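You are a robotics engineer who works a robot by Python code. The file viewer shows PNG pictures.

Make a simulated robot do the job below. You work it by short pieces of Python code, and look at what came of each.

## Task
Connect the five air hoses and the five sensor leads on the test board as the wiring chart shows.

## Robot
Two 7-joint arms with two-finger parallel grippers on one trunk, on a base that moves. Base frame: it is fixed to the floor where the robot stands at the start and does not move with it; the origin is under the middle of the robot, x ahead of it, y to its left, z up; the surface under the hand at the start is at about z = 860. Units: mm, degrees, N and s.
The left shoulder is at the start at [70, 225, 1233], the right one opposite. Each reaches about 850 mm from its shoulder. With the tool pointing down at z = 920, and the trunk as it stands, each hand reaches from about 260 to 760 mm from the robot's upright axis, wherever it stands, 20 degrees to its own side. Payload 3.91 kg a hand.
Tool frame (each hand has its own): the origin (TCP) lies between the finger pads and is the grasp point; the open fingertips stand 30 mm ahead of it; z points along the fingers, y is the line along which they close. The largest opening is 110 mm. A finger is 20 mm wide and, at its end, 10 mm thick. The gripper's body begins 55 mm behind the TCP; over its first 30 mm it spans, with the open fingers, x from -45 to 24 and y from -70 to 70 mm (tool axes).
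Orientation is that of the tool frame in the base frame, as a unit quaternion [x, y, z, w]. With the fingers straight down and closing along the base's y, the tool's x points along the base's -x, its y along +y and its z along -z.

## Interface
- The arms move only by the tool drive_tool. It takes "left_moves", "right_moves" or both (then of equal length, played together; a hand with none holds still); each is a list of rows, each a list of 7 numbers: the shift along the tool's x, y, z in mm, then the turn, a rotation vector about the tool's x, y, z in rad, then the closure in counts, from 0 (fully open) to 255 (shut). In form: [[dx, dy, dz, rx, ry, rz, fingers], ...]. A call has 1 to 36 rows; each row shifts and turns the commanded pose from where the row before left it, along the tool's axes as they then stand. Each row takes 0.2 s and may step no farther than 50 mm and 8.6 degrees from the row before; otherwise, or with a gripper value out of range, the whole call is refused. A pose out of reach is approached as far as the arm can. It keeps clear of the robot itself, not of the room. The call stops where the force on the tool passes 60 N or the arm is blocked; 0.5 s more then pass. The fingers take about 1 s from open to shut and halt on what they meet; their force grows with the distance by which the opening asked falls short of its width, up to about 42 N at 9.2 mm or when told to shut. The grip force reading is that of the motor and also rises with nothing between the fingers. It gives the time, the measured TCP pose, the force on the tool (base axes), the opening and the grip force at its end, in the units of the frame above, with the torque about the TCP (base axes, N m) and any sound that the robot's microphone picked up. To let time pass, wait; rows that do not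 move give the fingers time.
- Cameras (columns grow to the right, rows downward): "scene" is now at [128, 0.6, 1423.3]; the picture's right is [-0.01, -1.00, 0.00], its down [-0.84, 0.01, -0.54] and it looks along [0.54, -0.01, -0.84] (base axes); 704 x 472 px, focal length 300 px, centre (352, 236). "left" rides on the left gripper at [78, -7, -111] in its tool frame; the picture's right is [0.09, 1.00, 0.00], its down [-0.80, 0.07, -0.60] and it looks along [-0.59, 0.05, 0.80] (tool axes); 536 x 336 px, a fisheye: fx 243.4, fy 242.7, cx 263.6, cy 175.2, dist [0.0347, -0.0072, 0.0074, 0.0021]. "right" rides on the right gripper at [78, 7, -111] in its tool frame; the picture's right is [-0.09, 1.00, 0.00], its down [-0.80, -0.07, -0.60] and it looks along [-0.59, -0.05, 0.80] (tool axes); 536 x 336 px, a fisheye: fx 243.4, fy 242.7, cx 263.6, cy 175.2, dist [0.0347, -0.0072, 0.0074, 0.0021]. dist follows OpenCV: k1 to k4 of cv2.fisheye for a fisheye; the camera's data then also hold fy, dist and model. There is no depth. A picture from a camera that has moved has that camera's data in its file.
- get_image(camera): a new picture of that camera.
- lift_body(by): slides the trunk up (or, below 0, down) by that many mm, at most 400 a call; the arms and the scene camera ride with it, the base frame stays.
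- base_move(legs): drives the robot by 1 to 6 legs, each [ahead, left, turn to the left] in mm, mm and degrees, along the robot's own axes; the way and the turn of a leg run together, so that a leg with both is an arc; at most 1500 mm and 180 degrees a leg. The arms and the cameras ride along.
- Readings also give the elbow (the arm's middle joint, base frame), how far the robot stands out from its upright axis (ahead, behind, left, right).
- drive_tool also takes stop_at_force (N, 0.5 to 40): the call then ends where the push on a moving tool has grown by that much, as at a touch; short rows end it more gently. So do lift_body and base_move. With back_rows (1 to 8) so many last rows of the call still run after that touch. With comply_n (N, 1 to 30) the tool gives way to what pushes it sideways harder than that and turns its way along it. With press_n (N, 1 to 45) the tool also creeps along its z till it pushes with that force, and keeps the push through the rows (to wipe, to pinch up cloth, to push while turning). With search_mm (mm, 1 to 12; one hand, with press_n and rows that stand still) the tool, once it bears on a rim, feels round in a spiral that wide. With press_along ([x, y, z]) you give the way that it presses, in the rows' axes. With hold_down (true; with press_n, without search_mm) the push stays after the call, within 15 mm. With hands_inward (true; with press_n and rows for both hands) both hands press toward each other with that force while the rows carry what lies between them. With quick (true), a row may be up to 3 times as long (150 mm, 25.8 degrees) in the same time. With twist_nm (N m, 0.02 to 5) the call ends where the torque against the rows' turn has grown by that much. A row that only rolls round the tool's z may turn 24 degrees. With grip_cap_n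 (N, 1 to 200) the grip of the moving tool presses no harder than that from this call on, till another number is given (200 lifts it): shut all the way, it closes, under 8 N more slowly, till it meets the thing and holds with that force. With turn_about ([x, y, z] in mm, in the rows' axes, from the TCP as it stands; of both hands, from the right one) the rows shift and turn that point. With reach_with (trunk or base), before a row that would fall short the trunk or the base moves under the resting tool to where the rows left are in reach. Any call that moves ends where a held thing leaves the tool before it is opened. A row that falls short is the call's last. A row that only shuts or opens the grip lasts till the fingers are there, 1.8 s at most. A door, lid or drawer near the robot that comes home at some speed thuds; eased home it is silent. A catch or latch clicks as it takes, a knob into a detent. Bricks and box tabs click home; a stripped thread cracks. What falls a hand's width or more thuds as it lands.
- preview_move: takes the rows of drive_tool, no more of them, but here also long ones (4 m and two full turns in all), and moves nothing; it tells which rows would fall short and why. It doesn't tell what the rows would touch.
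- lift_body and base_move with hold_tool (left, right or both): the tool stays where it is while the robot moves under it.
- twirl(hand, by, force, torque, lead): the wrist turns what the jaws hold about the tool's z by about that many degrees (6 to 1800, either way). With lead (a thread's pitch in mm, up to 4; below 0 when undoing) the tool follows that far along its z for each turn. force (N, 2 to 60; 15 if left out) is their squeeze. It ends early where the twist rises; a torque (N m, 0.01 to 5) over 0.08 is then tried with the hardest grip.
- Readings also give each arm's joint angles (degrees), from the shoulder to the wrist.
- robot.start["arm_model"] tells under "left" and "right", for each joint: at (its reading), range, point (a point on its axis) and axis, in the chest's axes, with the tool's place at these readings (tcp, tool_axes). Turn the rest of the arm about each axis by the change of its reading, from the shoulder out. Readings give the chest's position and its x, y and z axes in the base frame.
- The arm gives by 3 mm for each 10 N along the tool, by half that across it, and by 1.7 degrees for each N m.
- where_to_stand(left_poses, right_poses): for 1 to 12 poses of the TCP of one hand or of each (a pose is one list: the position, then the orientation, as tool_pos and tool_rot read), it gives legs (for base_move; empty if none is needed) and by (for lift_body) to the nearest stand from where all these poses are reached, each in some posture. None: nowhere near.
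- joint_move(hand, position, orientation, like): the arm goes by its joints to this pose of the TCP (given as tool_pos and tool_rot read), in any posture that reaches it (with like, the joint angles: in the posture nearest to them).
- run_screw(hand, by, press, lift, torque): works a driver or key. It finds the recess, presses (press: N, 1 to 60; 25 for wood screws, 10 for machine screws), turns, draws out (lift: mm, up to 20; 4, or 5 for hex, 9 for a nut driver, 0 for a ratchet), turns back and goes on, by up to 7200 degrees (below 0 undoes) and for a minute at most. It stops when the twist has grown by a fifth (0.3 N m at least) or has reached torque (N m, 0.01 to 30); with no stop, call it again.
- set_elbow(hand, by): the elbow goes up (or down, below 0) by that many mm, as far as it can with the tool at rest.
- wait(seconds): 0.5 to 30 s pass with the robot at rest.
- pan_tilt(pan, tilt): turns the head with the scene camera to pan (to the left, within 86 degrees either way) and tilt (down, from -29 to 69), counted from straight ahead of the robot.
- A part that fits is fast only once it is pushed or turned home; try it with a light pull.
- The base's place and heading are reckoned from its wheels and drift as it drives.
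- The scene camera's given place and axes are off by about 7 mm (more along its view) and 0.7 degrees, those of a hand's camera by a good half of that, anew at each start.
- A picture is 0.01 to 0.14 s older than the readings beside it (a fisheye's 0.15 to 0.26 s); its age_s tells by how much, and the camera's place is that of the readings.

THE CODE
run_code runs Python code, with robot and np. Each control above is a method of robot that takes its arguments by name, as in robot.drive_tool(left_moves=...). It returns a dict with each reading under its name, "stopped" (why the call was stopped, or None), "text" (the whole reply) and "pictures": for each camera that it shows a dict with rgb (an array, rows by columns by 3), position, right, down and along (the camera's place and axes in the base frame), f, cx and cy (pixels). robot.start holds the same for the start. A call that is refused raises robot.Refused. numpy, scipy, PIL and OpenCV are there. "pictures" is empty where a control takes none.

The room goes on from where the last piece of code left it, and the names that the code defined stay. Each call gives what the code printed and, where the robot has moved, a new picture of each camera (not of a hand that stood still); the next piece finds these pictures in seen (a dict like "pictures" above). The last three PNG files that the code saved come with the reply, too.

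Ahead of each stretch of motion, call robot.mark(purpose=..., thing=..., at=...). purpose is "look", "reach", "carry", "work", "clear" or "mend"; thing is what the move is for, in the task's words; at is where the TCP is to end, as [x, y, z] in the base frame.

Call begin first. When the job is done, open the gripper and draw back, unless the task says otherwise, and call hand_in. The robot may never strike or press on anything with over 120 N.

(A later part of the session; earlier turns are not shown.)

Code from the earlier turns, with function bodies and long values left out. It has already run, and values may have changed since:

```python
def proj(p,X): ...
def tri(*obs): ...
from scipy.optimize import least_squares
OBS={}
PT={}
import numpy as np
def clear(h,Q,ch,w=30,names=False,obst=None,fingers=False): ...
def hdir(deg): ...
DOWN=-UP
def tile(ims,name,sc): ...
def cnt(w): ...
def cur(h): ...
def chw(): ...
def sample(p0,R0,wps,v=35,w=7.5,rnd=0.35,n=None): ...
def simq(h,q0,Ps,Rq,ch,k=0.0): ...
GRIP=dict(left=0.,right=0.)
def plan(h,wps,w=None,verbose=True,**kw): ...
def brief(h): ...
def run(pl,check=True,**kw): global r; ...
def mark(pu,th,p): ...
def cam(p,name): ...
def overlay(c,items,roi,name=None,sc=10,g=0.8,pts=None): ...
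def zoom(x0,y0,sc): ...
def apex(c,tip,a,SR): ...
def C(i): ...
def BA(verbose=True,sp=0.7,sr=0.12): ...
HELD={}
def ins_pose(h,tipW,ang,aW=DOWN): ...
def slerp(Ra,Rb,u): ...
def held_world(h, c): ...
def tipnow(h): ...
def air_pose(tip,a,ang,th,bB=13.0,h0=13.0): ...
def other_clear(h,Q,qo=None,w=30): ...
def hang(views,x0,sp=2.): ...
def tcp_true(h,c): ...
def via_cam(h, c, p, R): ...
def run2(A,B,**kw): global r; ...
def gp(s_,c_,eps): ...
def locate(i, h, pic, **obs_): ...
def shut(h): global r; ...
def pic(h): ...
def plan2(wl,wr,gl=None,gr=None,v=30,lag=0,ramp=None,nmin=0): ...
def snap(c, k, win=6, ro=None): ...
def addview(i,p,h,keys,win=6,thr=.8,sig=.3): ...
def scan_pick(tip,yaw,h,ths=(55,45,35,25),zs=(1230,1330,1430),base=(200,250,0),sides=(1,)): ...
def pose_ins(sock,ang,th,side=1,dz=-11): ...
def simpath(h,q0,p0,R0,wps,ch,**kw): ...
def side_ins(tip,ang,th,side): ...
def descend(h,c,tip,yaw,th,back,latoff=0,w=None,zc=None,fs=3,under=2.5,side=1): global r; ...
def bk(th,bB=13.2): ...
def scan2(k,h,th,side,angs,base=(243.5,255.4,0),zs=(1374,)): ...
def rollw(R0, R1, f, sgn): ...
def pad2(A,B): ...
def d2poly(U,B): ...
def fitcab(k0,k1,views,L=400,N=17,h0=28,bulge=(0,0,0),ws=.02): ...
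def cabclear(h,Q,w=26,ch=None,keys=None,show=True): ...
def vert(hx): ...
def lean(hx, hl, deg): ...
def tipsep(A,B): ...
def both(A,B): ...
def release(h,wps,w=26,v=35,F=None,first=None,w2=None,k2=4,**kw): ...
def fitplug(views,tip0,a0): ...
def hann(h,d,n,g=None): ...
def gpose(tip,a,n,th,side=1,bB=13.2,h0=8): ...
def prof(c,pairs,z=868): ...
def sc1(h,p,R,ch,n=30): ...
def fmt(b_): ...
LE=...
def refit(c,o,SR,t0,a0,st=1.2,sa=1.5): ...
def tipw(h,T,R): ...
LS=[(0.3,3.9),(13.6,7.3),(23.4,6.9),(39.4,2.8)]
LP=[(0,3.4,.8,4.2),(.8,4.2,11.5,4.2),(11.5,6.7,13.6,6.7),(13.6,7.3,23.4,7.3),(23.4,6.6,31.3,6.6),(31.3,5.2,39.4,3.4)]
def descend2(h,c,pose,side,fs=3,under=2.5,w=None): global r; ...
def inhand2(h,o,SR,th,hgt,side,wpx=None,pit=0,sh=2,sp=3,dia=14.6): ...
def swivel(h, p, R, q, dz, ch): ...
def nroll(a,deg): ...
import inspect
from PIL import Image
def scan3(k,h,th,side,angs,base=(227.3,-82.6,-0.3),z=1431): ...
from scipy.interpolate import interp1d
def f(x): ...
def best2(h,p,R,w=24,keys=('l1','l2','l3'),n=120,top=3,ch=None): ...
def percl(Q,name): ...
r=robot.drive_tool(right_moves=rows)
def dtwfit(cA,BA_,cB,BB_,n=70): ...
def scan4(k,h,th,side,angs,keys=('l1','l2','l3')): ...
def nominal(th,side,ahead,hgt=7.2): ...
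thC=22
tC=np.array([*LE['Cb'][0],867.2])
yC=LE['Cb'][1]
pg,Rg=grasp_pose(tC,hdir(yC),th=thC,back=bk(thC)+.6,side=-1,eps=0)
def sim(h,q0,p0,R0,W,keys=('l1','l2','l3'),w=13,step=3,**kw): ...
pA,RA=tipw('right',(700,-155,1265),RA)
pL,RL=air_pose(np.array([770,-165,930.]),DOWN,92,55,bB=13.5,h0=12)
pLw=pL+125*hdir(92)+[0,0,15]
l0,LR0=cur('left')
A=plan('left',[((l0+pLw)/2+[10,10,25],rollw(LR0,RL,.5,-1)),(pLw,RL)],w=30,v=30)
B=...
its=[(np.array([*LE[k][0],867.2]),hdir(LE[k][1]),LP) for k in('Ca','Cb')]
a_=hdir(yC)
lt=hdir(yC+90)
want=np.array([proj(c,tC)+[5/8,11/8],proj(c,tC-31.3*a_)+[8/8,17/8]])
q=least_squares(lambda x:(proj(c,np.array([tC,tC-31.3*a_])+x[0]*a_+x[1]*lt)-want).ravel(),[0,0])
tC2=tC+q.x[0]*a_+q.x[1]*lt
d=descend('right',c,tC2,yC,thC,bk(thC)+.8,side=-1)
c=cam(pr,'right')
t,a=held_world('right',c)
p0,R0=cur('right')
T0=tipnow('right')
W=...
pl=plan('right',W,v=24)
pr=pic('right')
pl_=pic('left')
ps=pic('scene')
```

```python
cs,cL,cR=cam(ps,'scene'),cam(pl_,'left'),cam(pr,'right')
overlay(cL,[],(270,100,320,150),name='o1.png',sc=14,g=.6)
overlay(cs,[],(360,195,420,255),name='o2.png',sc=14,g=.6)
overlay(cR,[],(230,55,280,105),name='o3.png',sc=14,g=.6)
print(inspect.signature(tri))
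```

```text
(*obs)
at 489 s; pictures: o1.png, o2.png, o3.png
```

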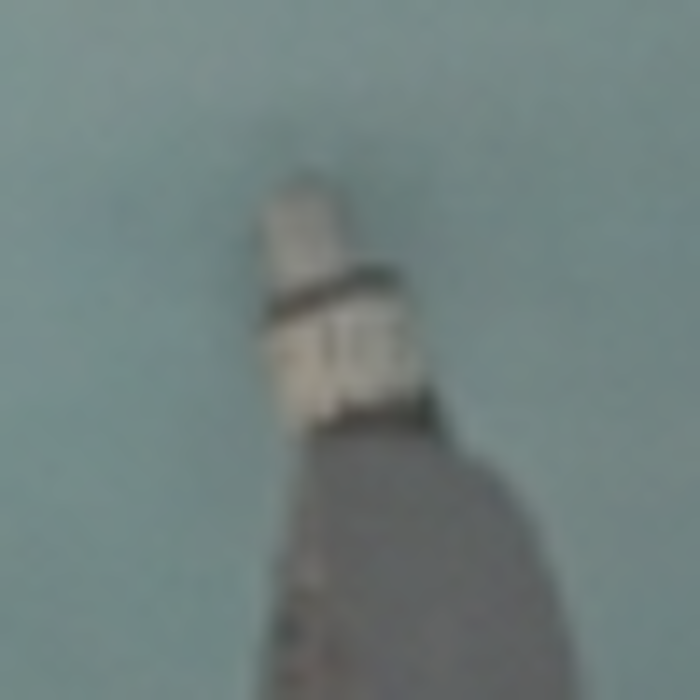

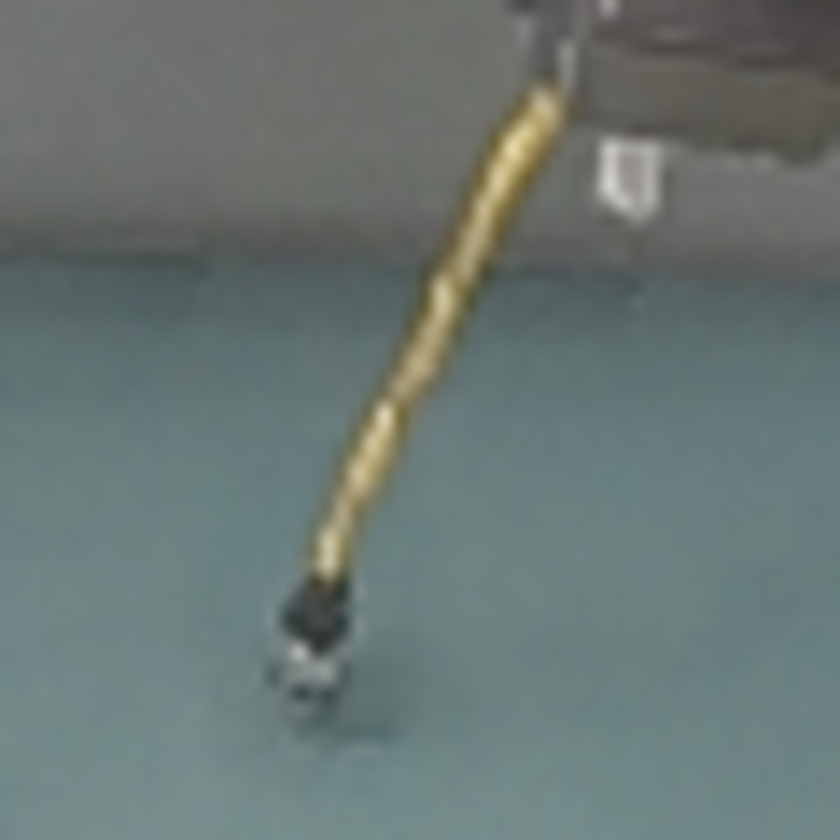

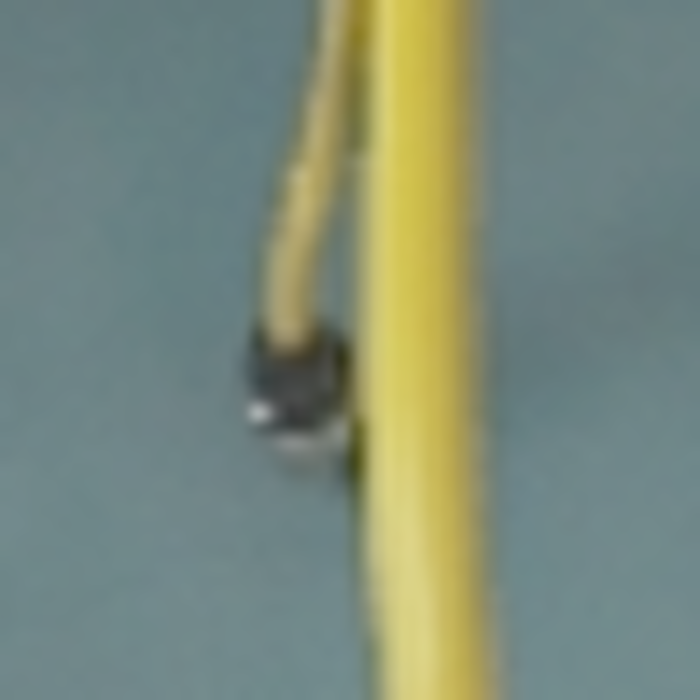

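```python
uL=zoom(270,100,14)((300,200),(355,400))
us=zoom(360,195,14)((303,705),(330,575),(385,420),(445,300),(490,195),(545,100))
uR=zoom(230,55,14)((310,455),(288,335))
def tri2(obs):
    q=least_squares(lambda x:np.concatenate([proj(c,x)-u for c,u in obs]),[780,-160,900]);return q.x.round(1),q.fun.round(1)
print(tri2([(cL,uL[0]),(cs,us[0]),(cR,uR[0])]));print(tri2([(cs,us[1]),(cR,uR[1])]))
Sc=zoom(360,195,14)((330,575),(385,420),(445,300),(490,195),(545,100))
Rc=zoom(0,0,2)((503,157),(505,130),(514,95),(530,55),(560,22),(585,3))
for u in Sc:
    best_=None
    RR=interp1d(np.linspace(0,1,len(Rc)),Rc,axis=0)(np.linspace(0,1,60))
    res=[tri2([(cs,u),(cR,v)]) for v in RR];j=np.argmin([np.abs(x[1]).sum() for x in res]);print(res[j])
```

```text
(array([ 810.6, -165.2,  860.7]), array([ 0.7,  0.2, -0.6,  0.5,  0.6,  0.7]))
(array([ 824.1, -169.2,  893.9]), array([-0.6, -0.2,  0.4,  0. ]))
(array([ 864.1, -178.5,  829.4]), array([-0., -0.,  0.,  0.]))
(array([ 822.2, -176.9,  951. ]), array([ 0.,  0., -0., -0.]))
(array([ 851.5, -190.9,  949.9]), array([ 0.,  0., -0., -0.]))
(array([ 848. , -195.1,  988.1]), array([-0., -0.,  0.,  0.]))
(array([ 854.8, -203.8, 1007.7]), array([ 0.,  0., -0., -0.]))
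at 489 s; pictures: none, as the robot has not moved
```

```python
rows=hann('right',(-15,30,2),6)+hann('right',(-35,18,66),12)
p0,R0=cur('right');pe=p0+[-50,48,68]
Ps,Rq=sample(p0,R0,[(pe,R0)],v=20);Q,OK=simq('right',np.array(r['right_joint angles']),Ps,Rq,chw());print(OK.all(),Q[-1].round(),other_clear('right',Q).min(),clear('right',Q,chw(),13,True)[0].min())
pv=robot.preview_move(right_moves=rows);print(pv['text'])
if 'fall short' not in pv['text']:
    mark('carry','STATION lead',pe)
    r=robot.drive_tool(right_moves=rows);brief('right');print(tipnow('right'))
    import time
    ims=[]
    for k in range(6):
        ims.append(pic('left')['rgb'][90:200,200:340])
    tile(ims,'o1.png',2)
```

```text
True [ 120.   21. -103.  117.  -80.    3.   15.] 165.34001188374265 117.90339375633485
every row is in reach
right t 492.7 stop None pos [ 672.1 -137.4 1267.9] F [0.2, 0.2, -0.4] w 12.2 gf 41.8 q [ 129   19 -111  119  -72    8   18] elb [528.5, -391.3, 1604.0] chest z 1432.6 {}
[ 664.1 -135.  1227. ]
at 496 s; pictures: scene, right, o1.png
```

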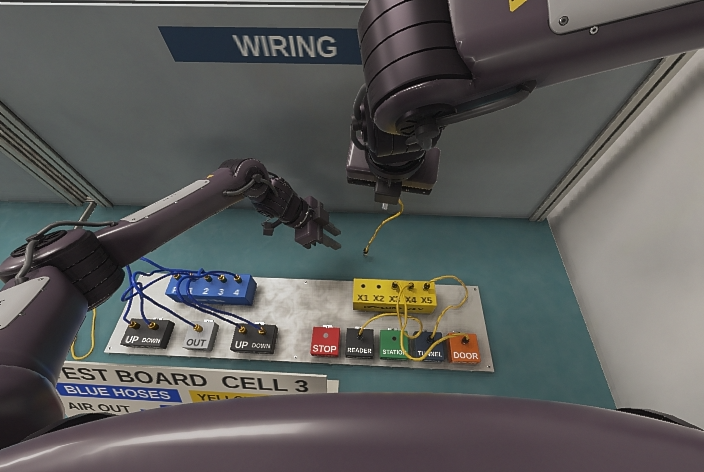

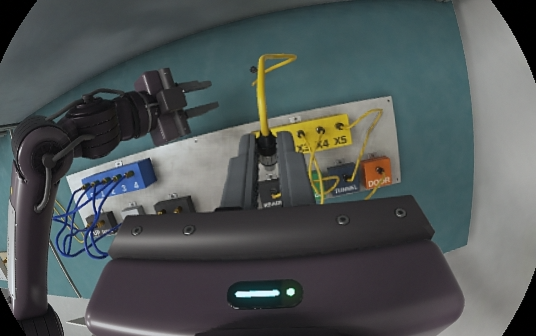

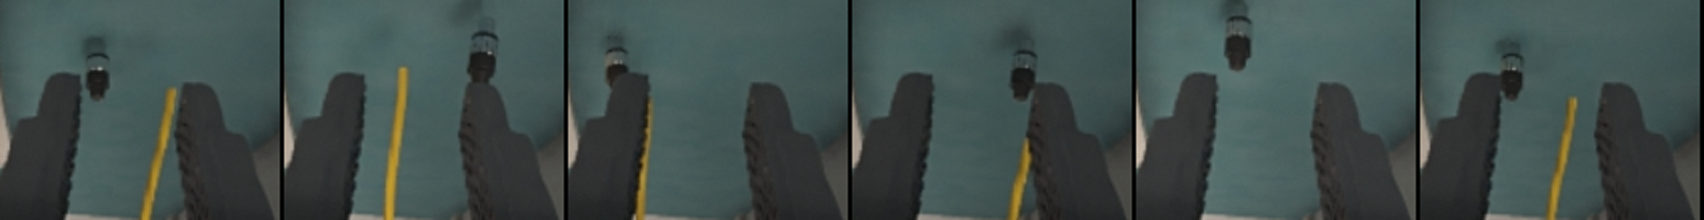

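```python
r=robot.wait(seconds=12)
ims=[]
for k in range(5):
    ims.append(pic('left')['rgb'][80:190,200:340])
tile(ims,'o1.png',2)
```

```text
at 511 s; pictures: scene, o1.png
```

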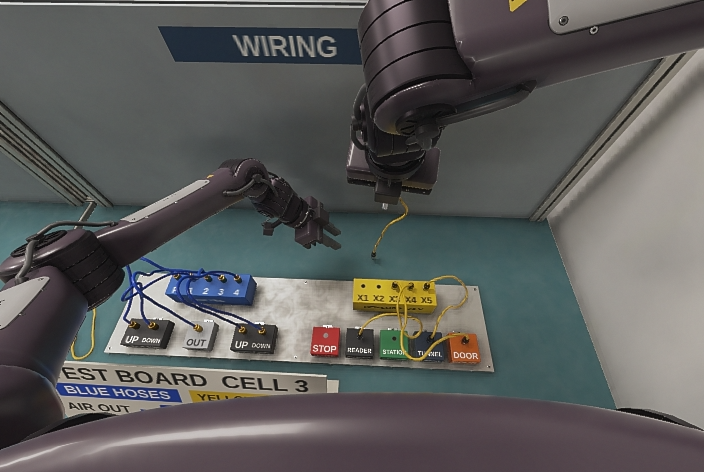

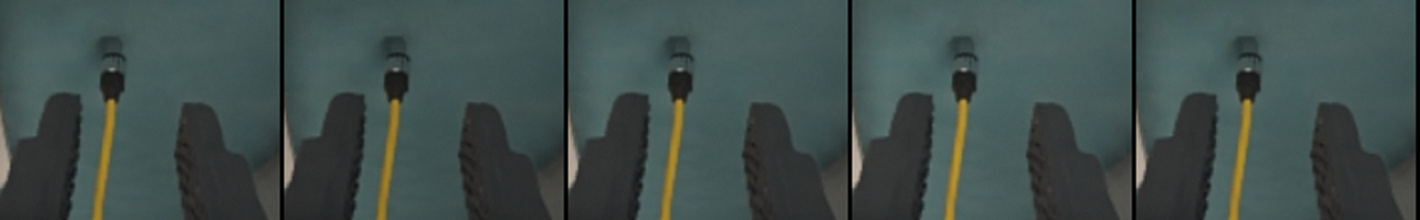

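```python
pr=pic('right');pl_=pic('left');ps=pic('scene')
cs,cL,cR=cam(ps,'scene'),cam(pl_,'left'),cam(pr,'right')
overlay(cL,[],(232,90,282,140),name='o1.png',sc=16,g=.6)
overlay(cs,[],(355,195,425,265),name='o2.png',sc=12,g=.6)
overlay(cR,[],(230,40,320,120),name='o3.png',sc=10,g=.6)
```

```text
at 511 s; pictures: o1.png, o2.png, o3.png
```

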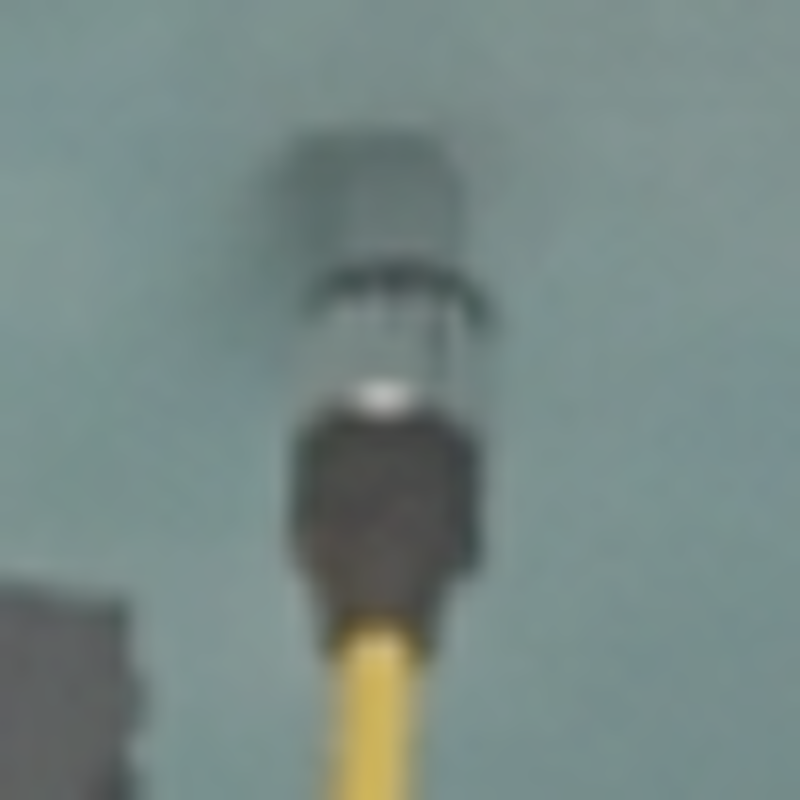

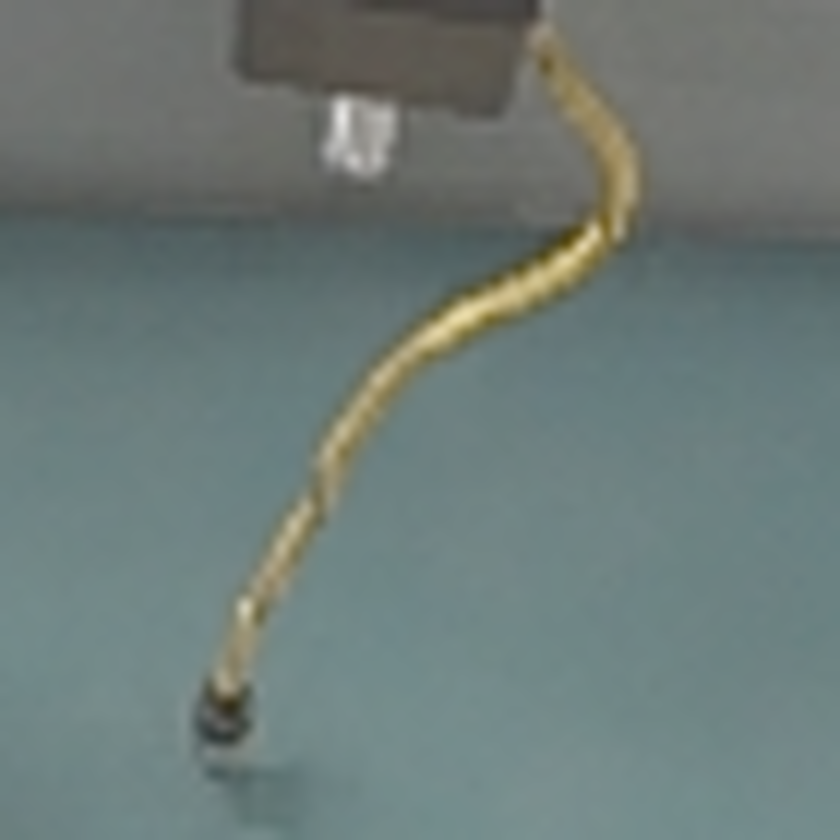

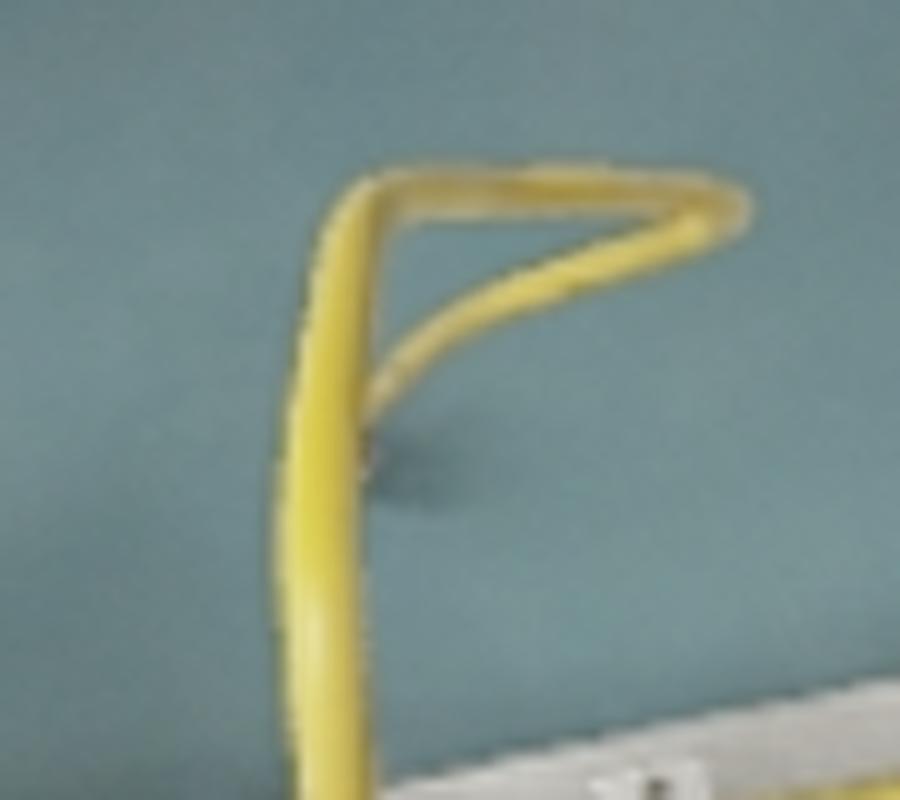

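```python
oL=zoom(232,90,16)((402,135),(398,292),(388,405),(380,628))
us=zoom(355,195,12)((214,768),(230,692))
def f(x):
    a=np.array([np.radians(x[3]),np.radians(x[4]),-1]);a/=np.linalg.norm(a)
    return np.r_[(apex(cL,x[:3],a,LS)-oL).ravel()/.4,(proj(cs,np.array([x[:3],x[:3]-39.4*a]))-us).ravel()/.7,(x[2]-860.3)/3,x[3:]/10]
q=least_squares(f,[755,-140,861,0,0]);print(q.x,q.fun);tH=q.x[:3];aH=np.array([*np.radians(q.x[3:]),-1]);aH/=np.linalg.norm(aH)
pgL,RgL=air_pose(tH,aH,92,55,bB=14.5,h0=11);print(pgL,cur('left')[0])
best2('left',pgL,RgL,keys=('h5','l2','l3'),top=2,n=60)
overlay(cL,[(tH,aH,LP)],(232,90,282,140),name='o1.png',sc=16,g=.6)
```

```text
[ 763.4 -138.9  863.8   -1.3    3.6] [ 0.2  1.2 -0.2 -2.4  0.4 -0.4 -0.2  1.4  0.2  0.8  0.6 -0.3  1.2 -0.1  0.4]
[ 764.  -127.3  909.4] [765.5 -26.1 989. ]
   [ 56   7 -87  43 -48   7  30] cl 27 ybox jm 30 cab [103, 72, 93] elbow [ 553  155 1266]
   [  66    7 -113   49  -32   19   52] cl 27 ybox jm 30 cab [123, 72, 93] elbow [ 574  156 1303]
at 511 s; pictures: o1.png
```

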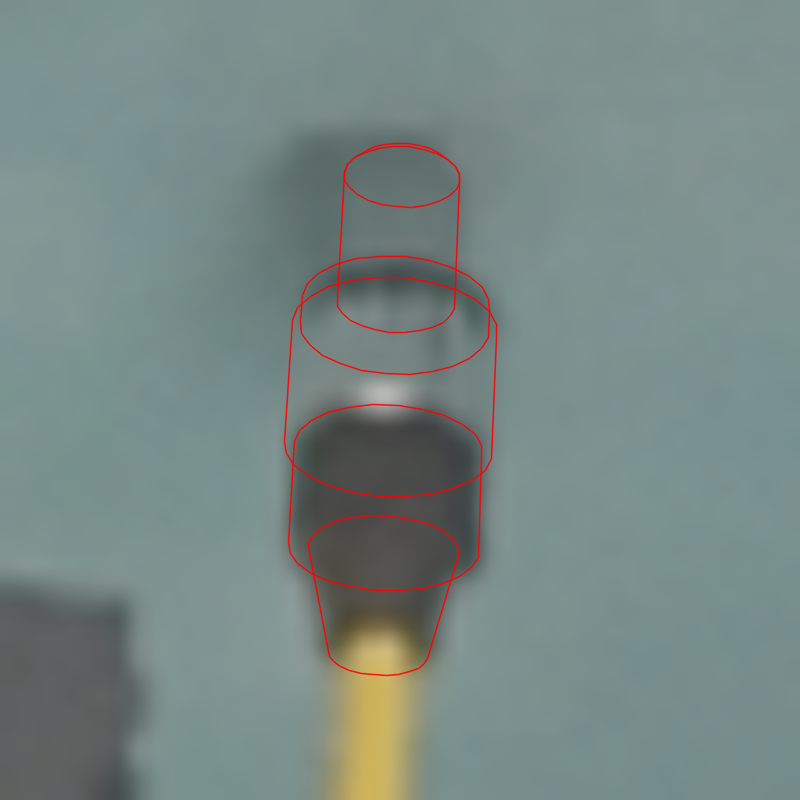

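```python
pgL,RgL=air_pose(tH-[0,0,2],aH,92,55,bB=14.5,h0=11)
pv_,Rv_=via_cam('left',cL,pgL,RgL)
pre=pv_+32*hdir(92)+[0,0,6]
l0,LR0=cur('left')
pl=plan('left',[((l0+pre)/2+[0,8,-8],slerp(LR0,Rv_,.6)),(pre,Rv_)],w=32,v=22)
mark('reach','STATION lead, second plug',pv_)
print(run(pl))
pl_=pic('left');ps=pic('scene');cs,cL=cam(ps,'scene'),cam(pl_,'left')
overlay(cL,[(tH-[0,0,2],aH,LP)],(227,90,307,170),name='o1.png',sc=11,g=.6)
overlay(cs,[(tH-[0,0,2],aH,LP)],(340,225,390,275),name='o2.png',sc=16,g=.6)
```

```text
plan 7 rows ok True clear 42 ybox@6 jm 28 qend [ 54  13 -80  49 -52   3  26]
left t 512.6 stop None pos [762.5 -95.1 914.3] F [0.0, 0.5, 0.7] w 32.4 gf 0.0 q [ 53  14 -80  50 -52   2  26] elb [540.0, 190.5, 1255.3] chest z 1431.7 {}
  err [ 0.4 -1.7 -0.2] rot [0.  0.  0.4]
True
at 513 s; pictures: scene, left, o1.png, o2.png
```

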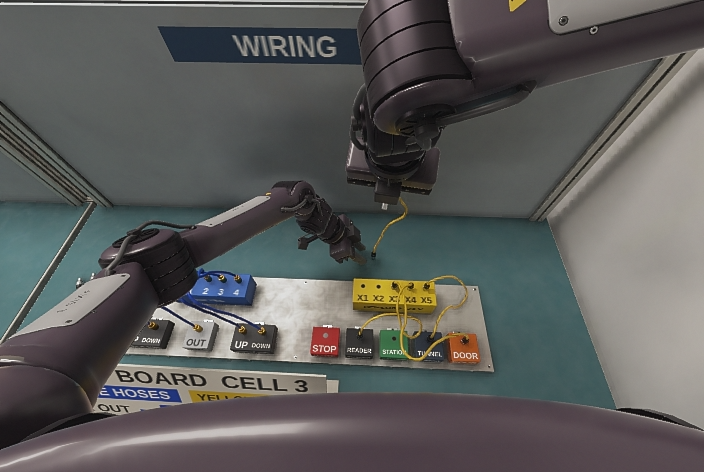

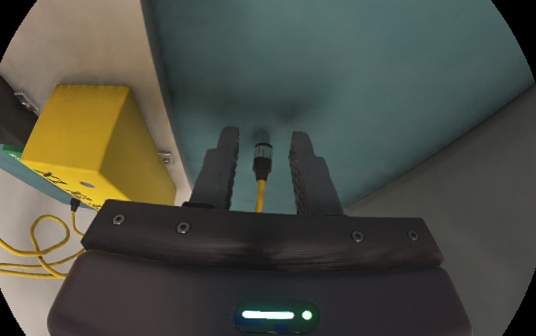

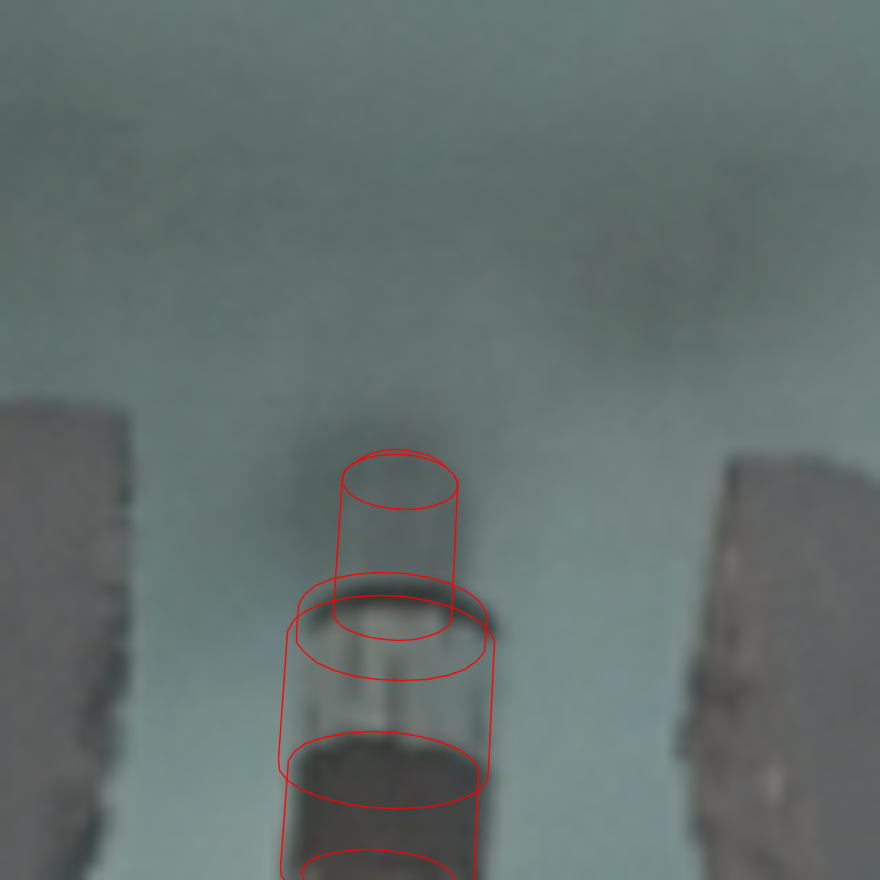

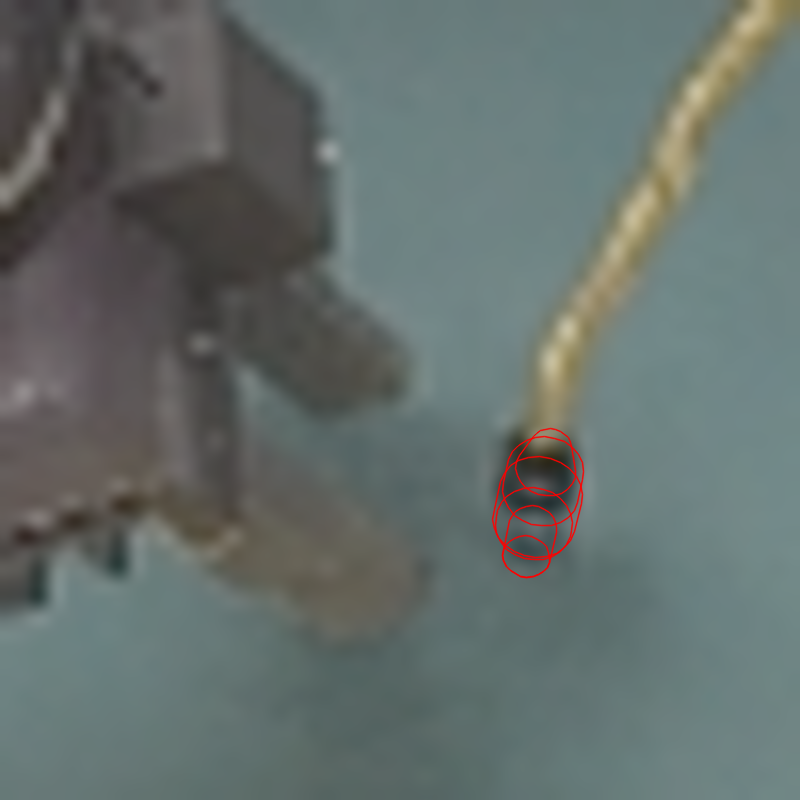

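```python
tH2=tH+[0.5,-1.0,-2.0]
pgL,RgL=air_pose(tH2,aH,92,55,bB=14.3,h0=11);pv_,Rv_=via_cam('left',cL,pgL,RgL)
l0,LR0=cur('left');d=pv_-l0
rows=hann('left',d,5,cnt(30));print(d)
r=robot.drive_tool(left_moves=rows);GRIP['left']=cnt(30);brief('left');print(cur('left')[0]-pv_)
pl_=pic('left');cL=cam(pl_,'left')
overlay(cL,[(tH2,aH,LP)],(227,110,307,195),name='o2.png',sc=10,g=.6)
if np.linalg.norm(cur('left')[0]-pv_)<3: shut('left')
pl_=pic('left');cL=cam(pl_,'left');ps=pic('scene');cs=cam(ps,'scene')
pt,Rt=tcp_true('left',cL);HELD['left']=(Rt.T@(tH2-pt)*[1,0,1],Rt.T@aH*[1,0,1]);print(HELD['left'])
overlay(cL,[(*held_world('left',cL),LP)],(227,110,307,195),name='o1.png',sc=11,g=.6)
```

```text
[  1.8 -34.7  -6.3]
left t 514.2 stop None pos [ 763.4 -130.2  906.9] F [0.1, -0.5, -0.6] w 30.3 gf 0.1 q [ 54   7 -80  43 -50   2  26] elb [543.9, 156.3, 1257.6] chest z 1431.7 {}
[-0.9 -0.4 -1.1]
shut 12.8 42.2 [0.1, 0.0, -0.1]
(array([14.8,  0. , 43.7]), array([ 0.6, -0. ,  0.8]))
at 515 s; pictures: scene, left, o2.png, o1.png
```

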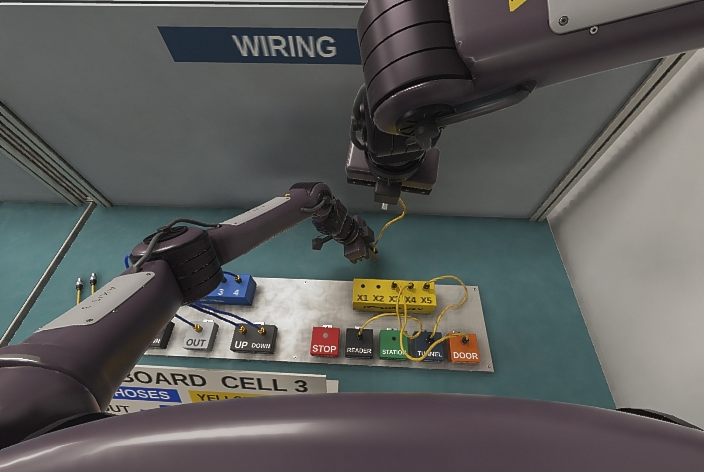

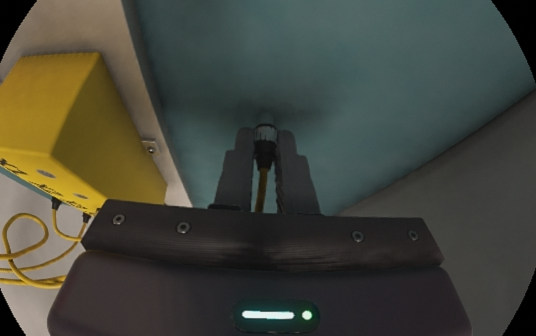

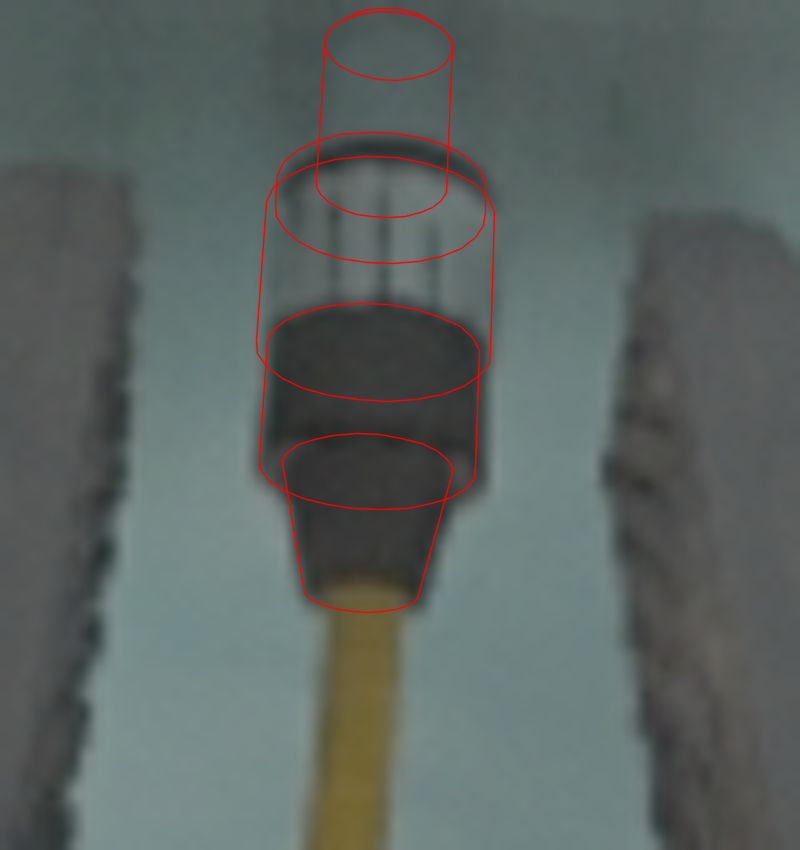

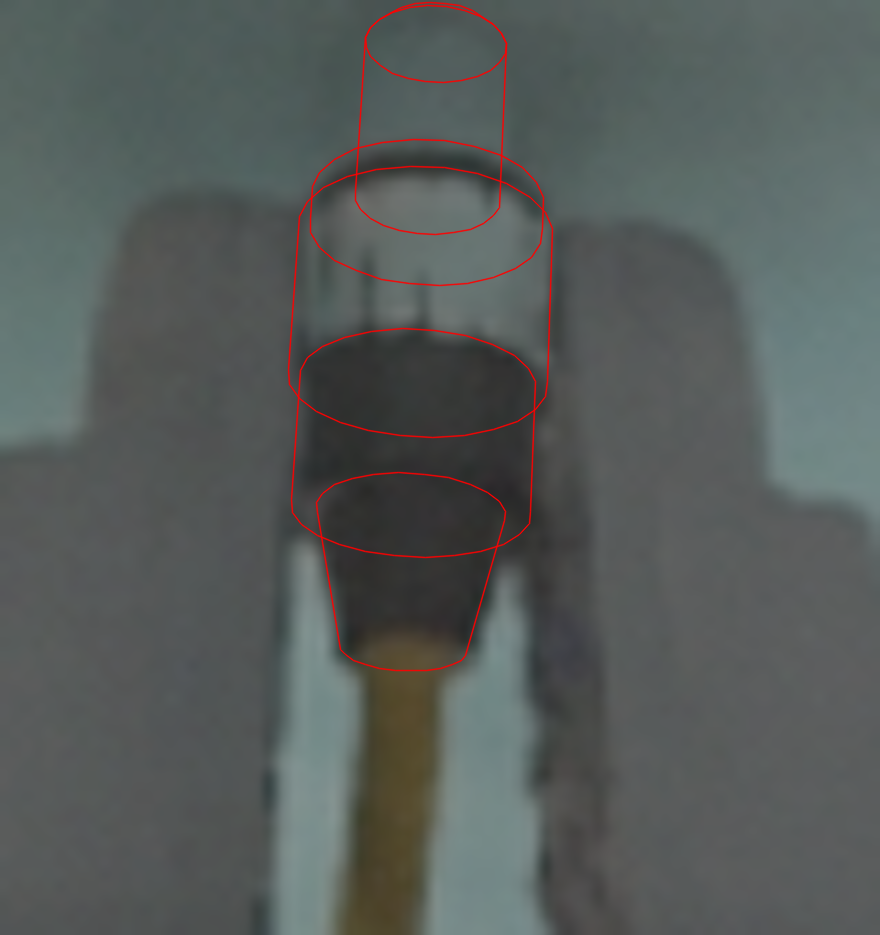

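```python
o=zoom(227,110,11)((None,None),(424,177),(414,336),(405,635))
HELD['left']=inhand2('left',o,LS,55,11.3,1,sh=1.5,sp=2)
l0,LR0=cur('left');TL=tipnow('left');p0,R0=cur('right')
pX,RX=ins_pose('left',PT['X1']+[0,0,10],88)
wl=[tipw('left',TL+[-2,2,50],LR0),tipw('left',(725,-125,970),slerp(LR0,RX,.6)),tipw('left',(665,-108,972),RX),(pX,RX)]
wr=[tipw('right',(612,-150,1185),lean(180,180,14))]
A,B=plan2(wl,wr,v=24,lag=4);tipsep(A,B)
cabclear('left',A['Q'],13,keys=['h5','l1','l2','l3']);cabclear('right',B['Q'],13,keys=['l2','l3'])
```

```text
inhand [25.7 10.8  0.1 -0.3  0.6] res [-0.2 -0.1  0.5 -0.2 -0.3  0.3 -0.3 -0.2  0.1  0.3  0. ] width px 23.1
plan 11 rows ok True clear 34 ybox@0 jm 25 qend [ 46  34 -74  91 -54  -9  36]
plan 7 rows ok True clear 109 self@0 jm 13 qend [ 125   23 -113  126  -67    7   10]
between arms 88.0 5
  plug distance max 370 min 236
  cables {'h5': (68, 10, 78), 'l1': (139, 0, 20), 'l2': (66, 10, 0), 'l3': (77, 8, 0)}
  cables {'l2': (194, 10, 10), 'l3': (194, 10, 10)}
at 515 s; pictures: none, as the robot has not moved
```

```python
A,B=plan2(wl,wr,v=20,lag=4)
mark('carry','STATION lead to X1',pX)
print(run2(A,B));print(tipnow('left'),tipnow('right'))
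pr=pic('right');pl_=pic('left');ps=pic('scene')
addview('Lj',pl_,'left',['X1','X2','STOP','STATION'],win=7);BA(False,sp=1.5,sr=.25)
t,a=held_world('left',C('Lj'));print(t,a,PT['X1'])
overlay(C('Lj'),[(t,a,LP)],(225,80,305,180),name='o1.png',sc=9,pts=[PT['X1'],PT['X2']])
Image.fromarray(pl_['rgb']).resize((1072,672),Image.LANCZOS).save('l.png')
Image.fromarray(pr['rgb']).resize((1072,672),Image.LANCZOS).save('r.png')
```

```text
plan 13 rows ok True clear 33 ybox@0 jm 25 qend [ 46  34 -74  91 -54  -9  36]
plan 9 rows ok True clear 109 self@0 jm 13 qend [ 125   23 -113  126  -67    7   10]
between arms 88.0 7
left t 518.0 stop None pos [653.5 -91.5 986.6] F [-0.4, -0.7, -0.5] w 12.7 gf 41.4 q [ 47  34 -75  92 -53  -9  37] elb [494.4, 291.2, 1257.9] chest z 1431.6 {}
  err [-0.9  0.  -0.1]
right t 518.0 stop None pos [ 625.6 -149.7 1225.9] F [0.2, -0.4, -0.1] w 12.2 gf 42.1 q [ 126   24 -113  126  -67    7   10] elb [535.0, -409.9, 1590.4] chest z 1431.6 {}
  err [0.5 0.3 1.3]
True
[ 652.8 -105.8  942. ] [ 612.6 -149.7 1186.2]
Lj X1 [-1.6, -1.3] q21.6; X2 [2.7, 2.1] q2.0; STOP [7.5, -6.6] q0.0; STATION [-0.7, -1.1] q5.9
[ 653.3 -106.2  942.6] [-0.  0. -1.] [ 653.8 -106.   932.1]
at 518 s; pictures: scene, right, left, o1.png, l.png, r.png
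```

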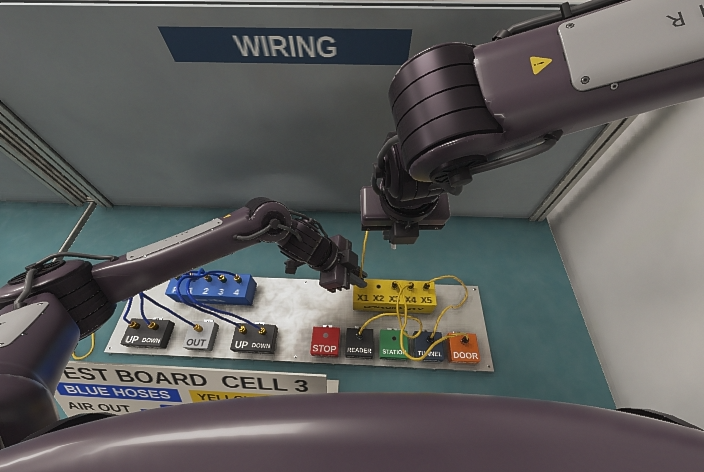

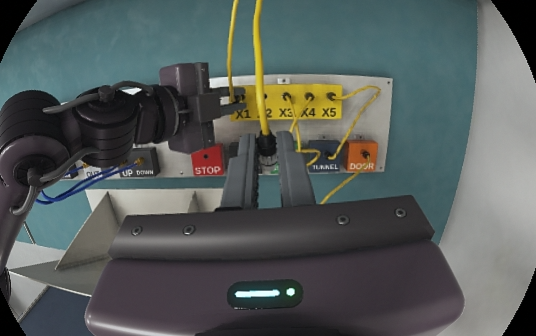

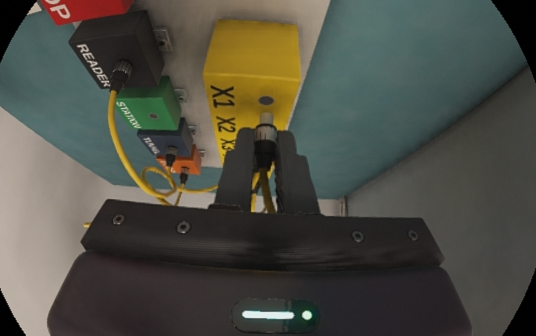

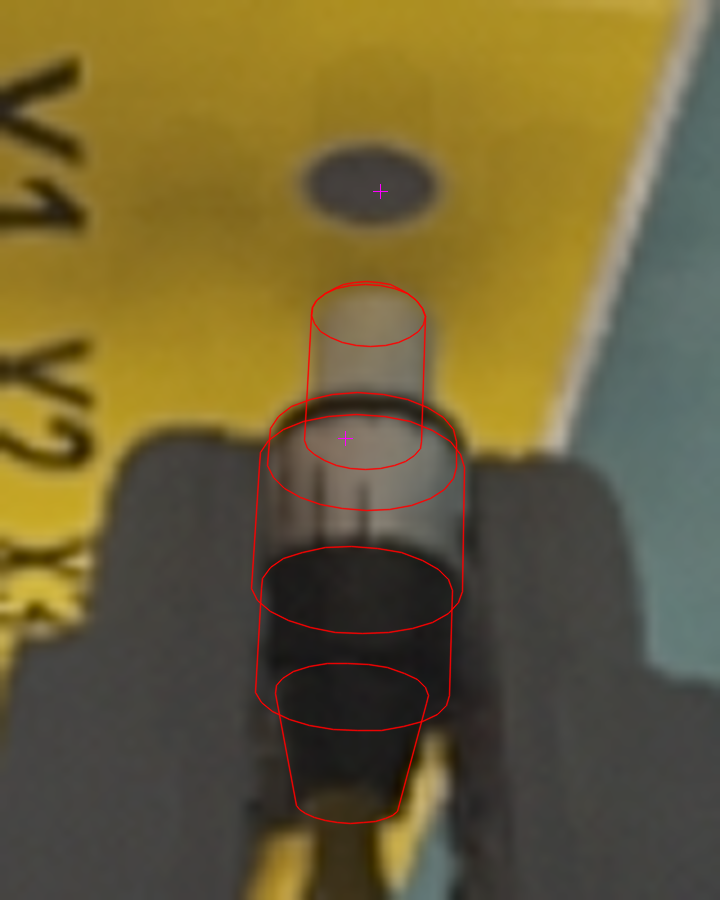

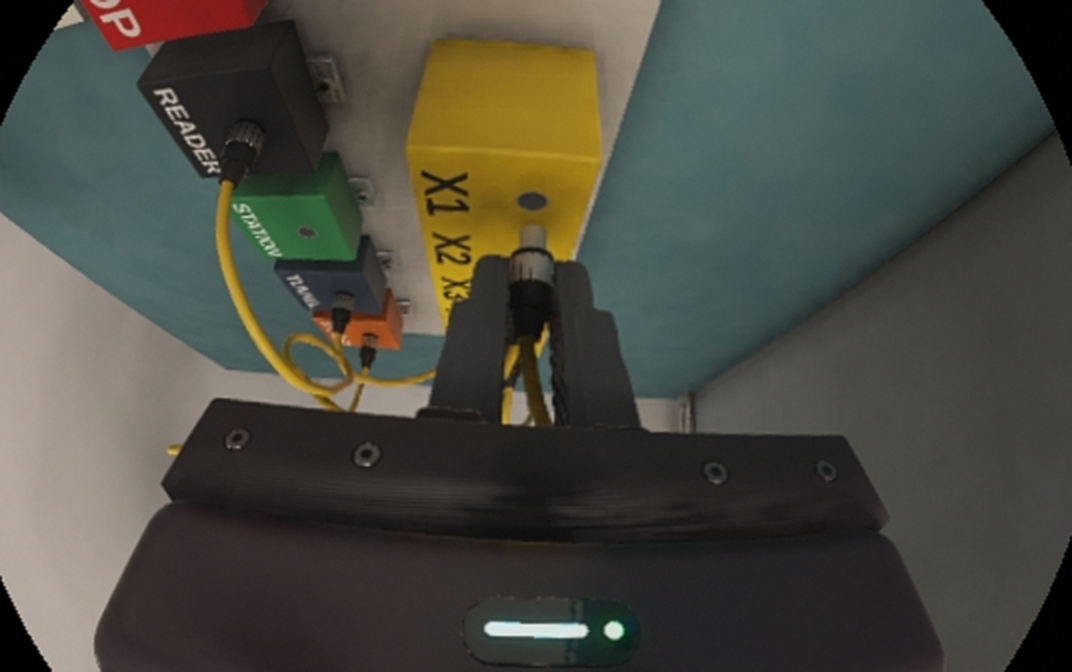

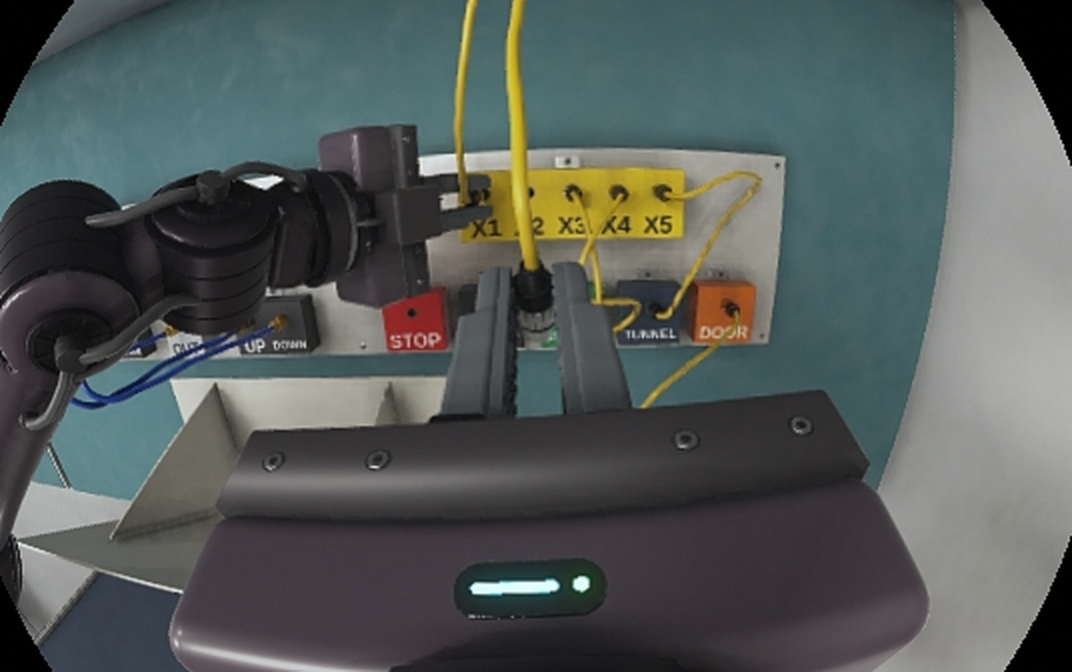

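```python
OBS.pop(('Lj','X2'),None);OBS.pop(('Lj','STOP'),None);BA(False,sp=1.5,sr=.25)
c=C('Lj');print([(k,np.round(np.array(OBS[('Lj',k)][:2])-proj(c,PT[k]),1).tolist()) for k in PT if ('Lj',k) in OBS])
o=zoom(225,80,9)((375,283),(368,417),(360,548),(348,795))
HELD['left']=inhand2('left',o,LS,55,11,1,sh=1.2,sp=2)
t,a=held_world('left',c);print(t,a,PT['X1'],tipnow('left'))
overlay(c,[(t,a,LP)],(225,80,305,180),name='o1.png',sc=9,pts=[PT['X1']])
overlay(cam(ps,'scene'),[(t,a,LP)],(345,262,395,302),name='o2.png',sc=18,pts=[PT['X1'],PT['X2']])
```

```text
[('X1', [-0.1, 0.0]), ('STATION', [0.0, -0.0])]
inhand [25.3 11.  -0.1 -0.   0.1] res [-0.  -0.  -0.1  0.1  0.2 -0.  -0.1 -0.   0.  -0.  -0.1  0.   0. ] width px 23.2
[ 654.4 -104.1  944.6] [ 0.  0. -1.] [ 653.8 -105.9  932.1] [ 653.3 -105.6  942.3]
at 518 s; pictures: o1.png, o2.png
```

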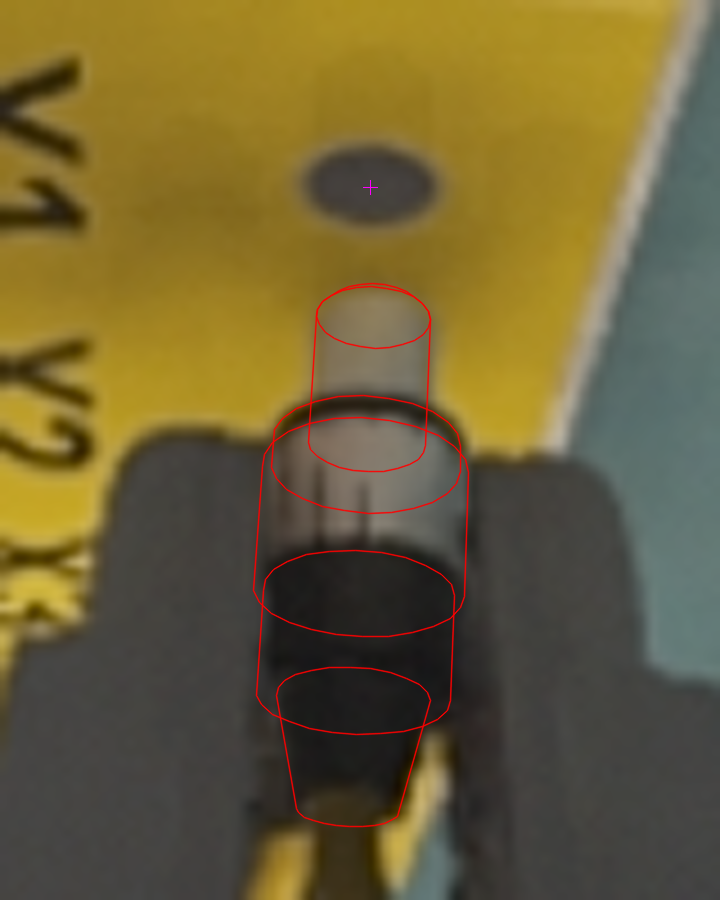

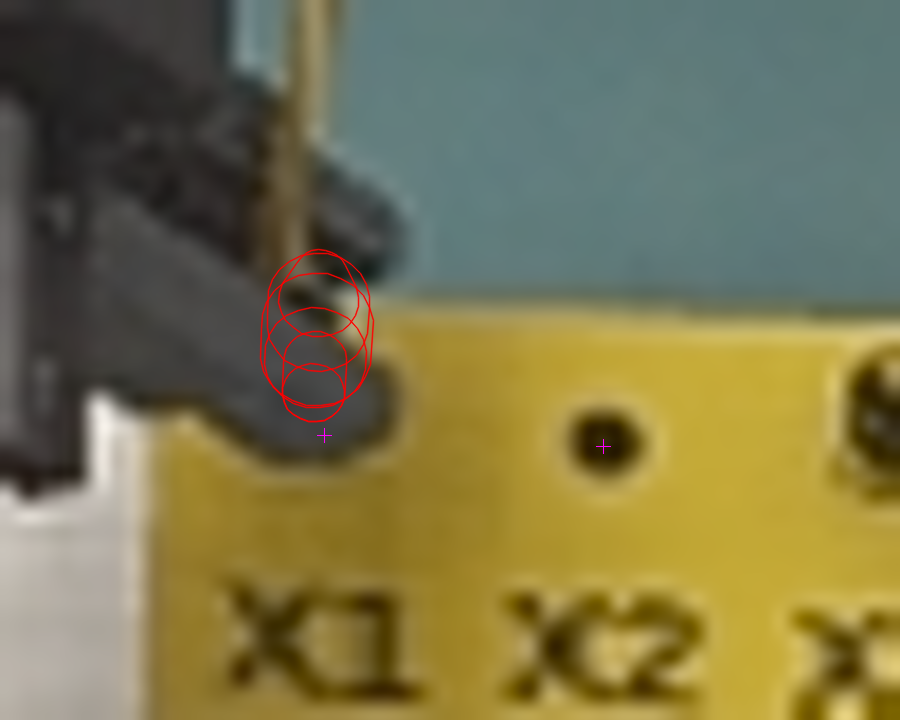

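```python
print(list(PT))
addview('Rj',pr,'right',['STOP'],win=5)
cR=C('Rj')
its=[(t,a,LP)]+[(PT[k]-[0,0,11.5],DOWN,LP) for k in('X3','X4','X5')]
overlay(cR,its,(215,75,345,115),name='o1.png',sc=11,pts=[PT['X1'],PT['X2']])
overlay(cR,[],(215,75,280,115),name='o2.png',sc=20,g=.6)
its=[(PT[k]-[0,0,11.5],DOWN,LP) for k in('READER','TUNNEL','DOOR')]
overlay(C('Lj'),its,(90,45,210,195),name='o3.png',sc=7,pts=[PT['STATION']],g=.6)
```

```text
['cTL', 'cTR', 'cBL', 'X1', 'X2', 'X3', 'X4', 'X5', 'P', 'V1', 'V2', 'V3', 'V4', 'bFR', 'bBL', 'bBR', 'READER', 'STATION', 'TUNNEL', 'DOOR', 'sBL', 'sBM', 'sBR', 'sFR', 'cBR', 'bFL', 'AU', 'AD', 'OUT', 'BU', 'BD', 'sFL', 'sFM', 'STOP', 'scO', 'scM']
Rj STOP [0.9, -0.6] q30.6
at 518 s; pictures: o1.png, o2.png, o3.png
```

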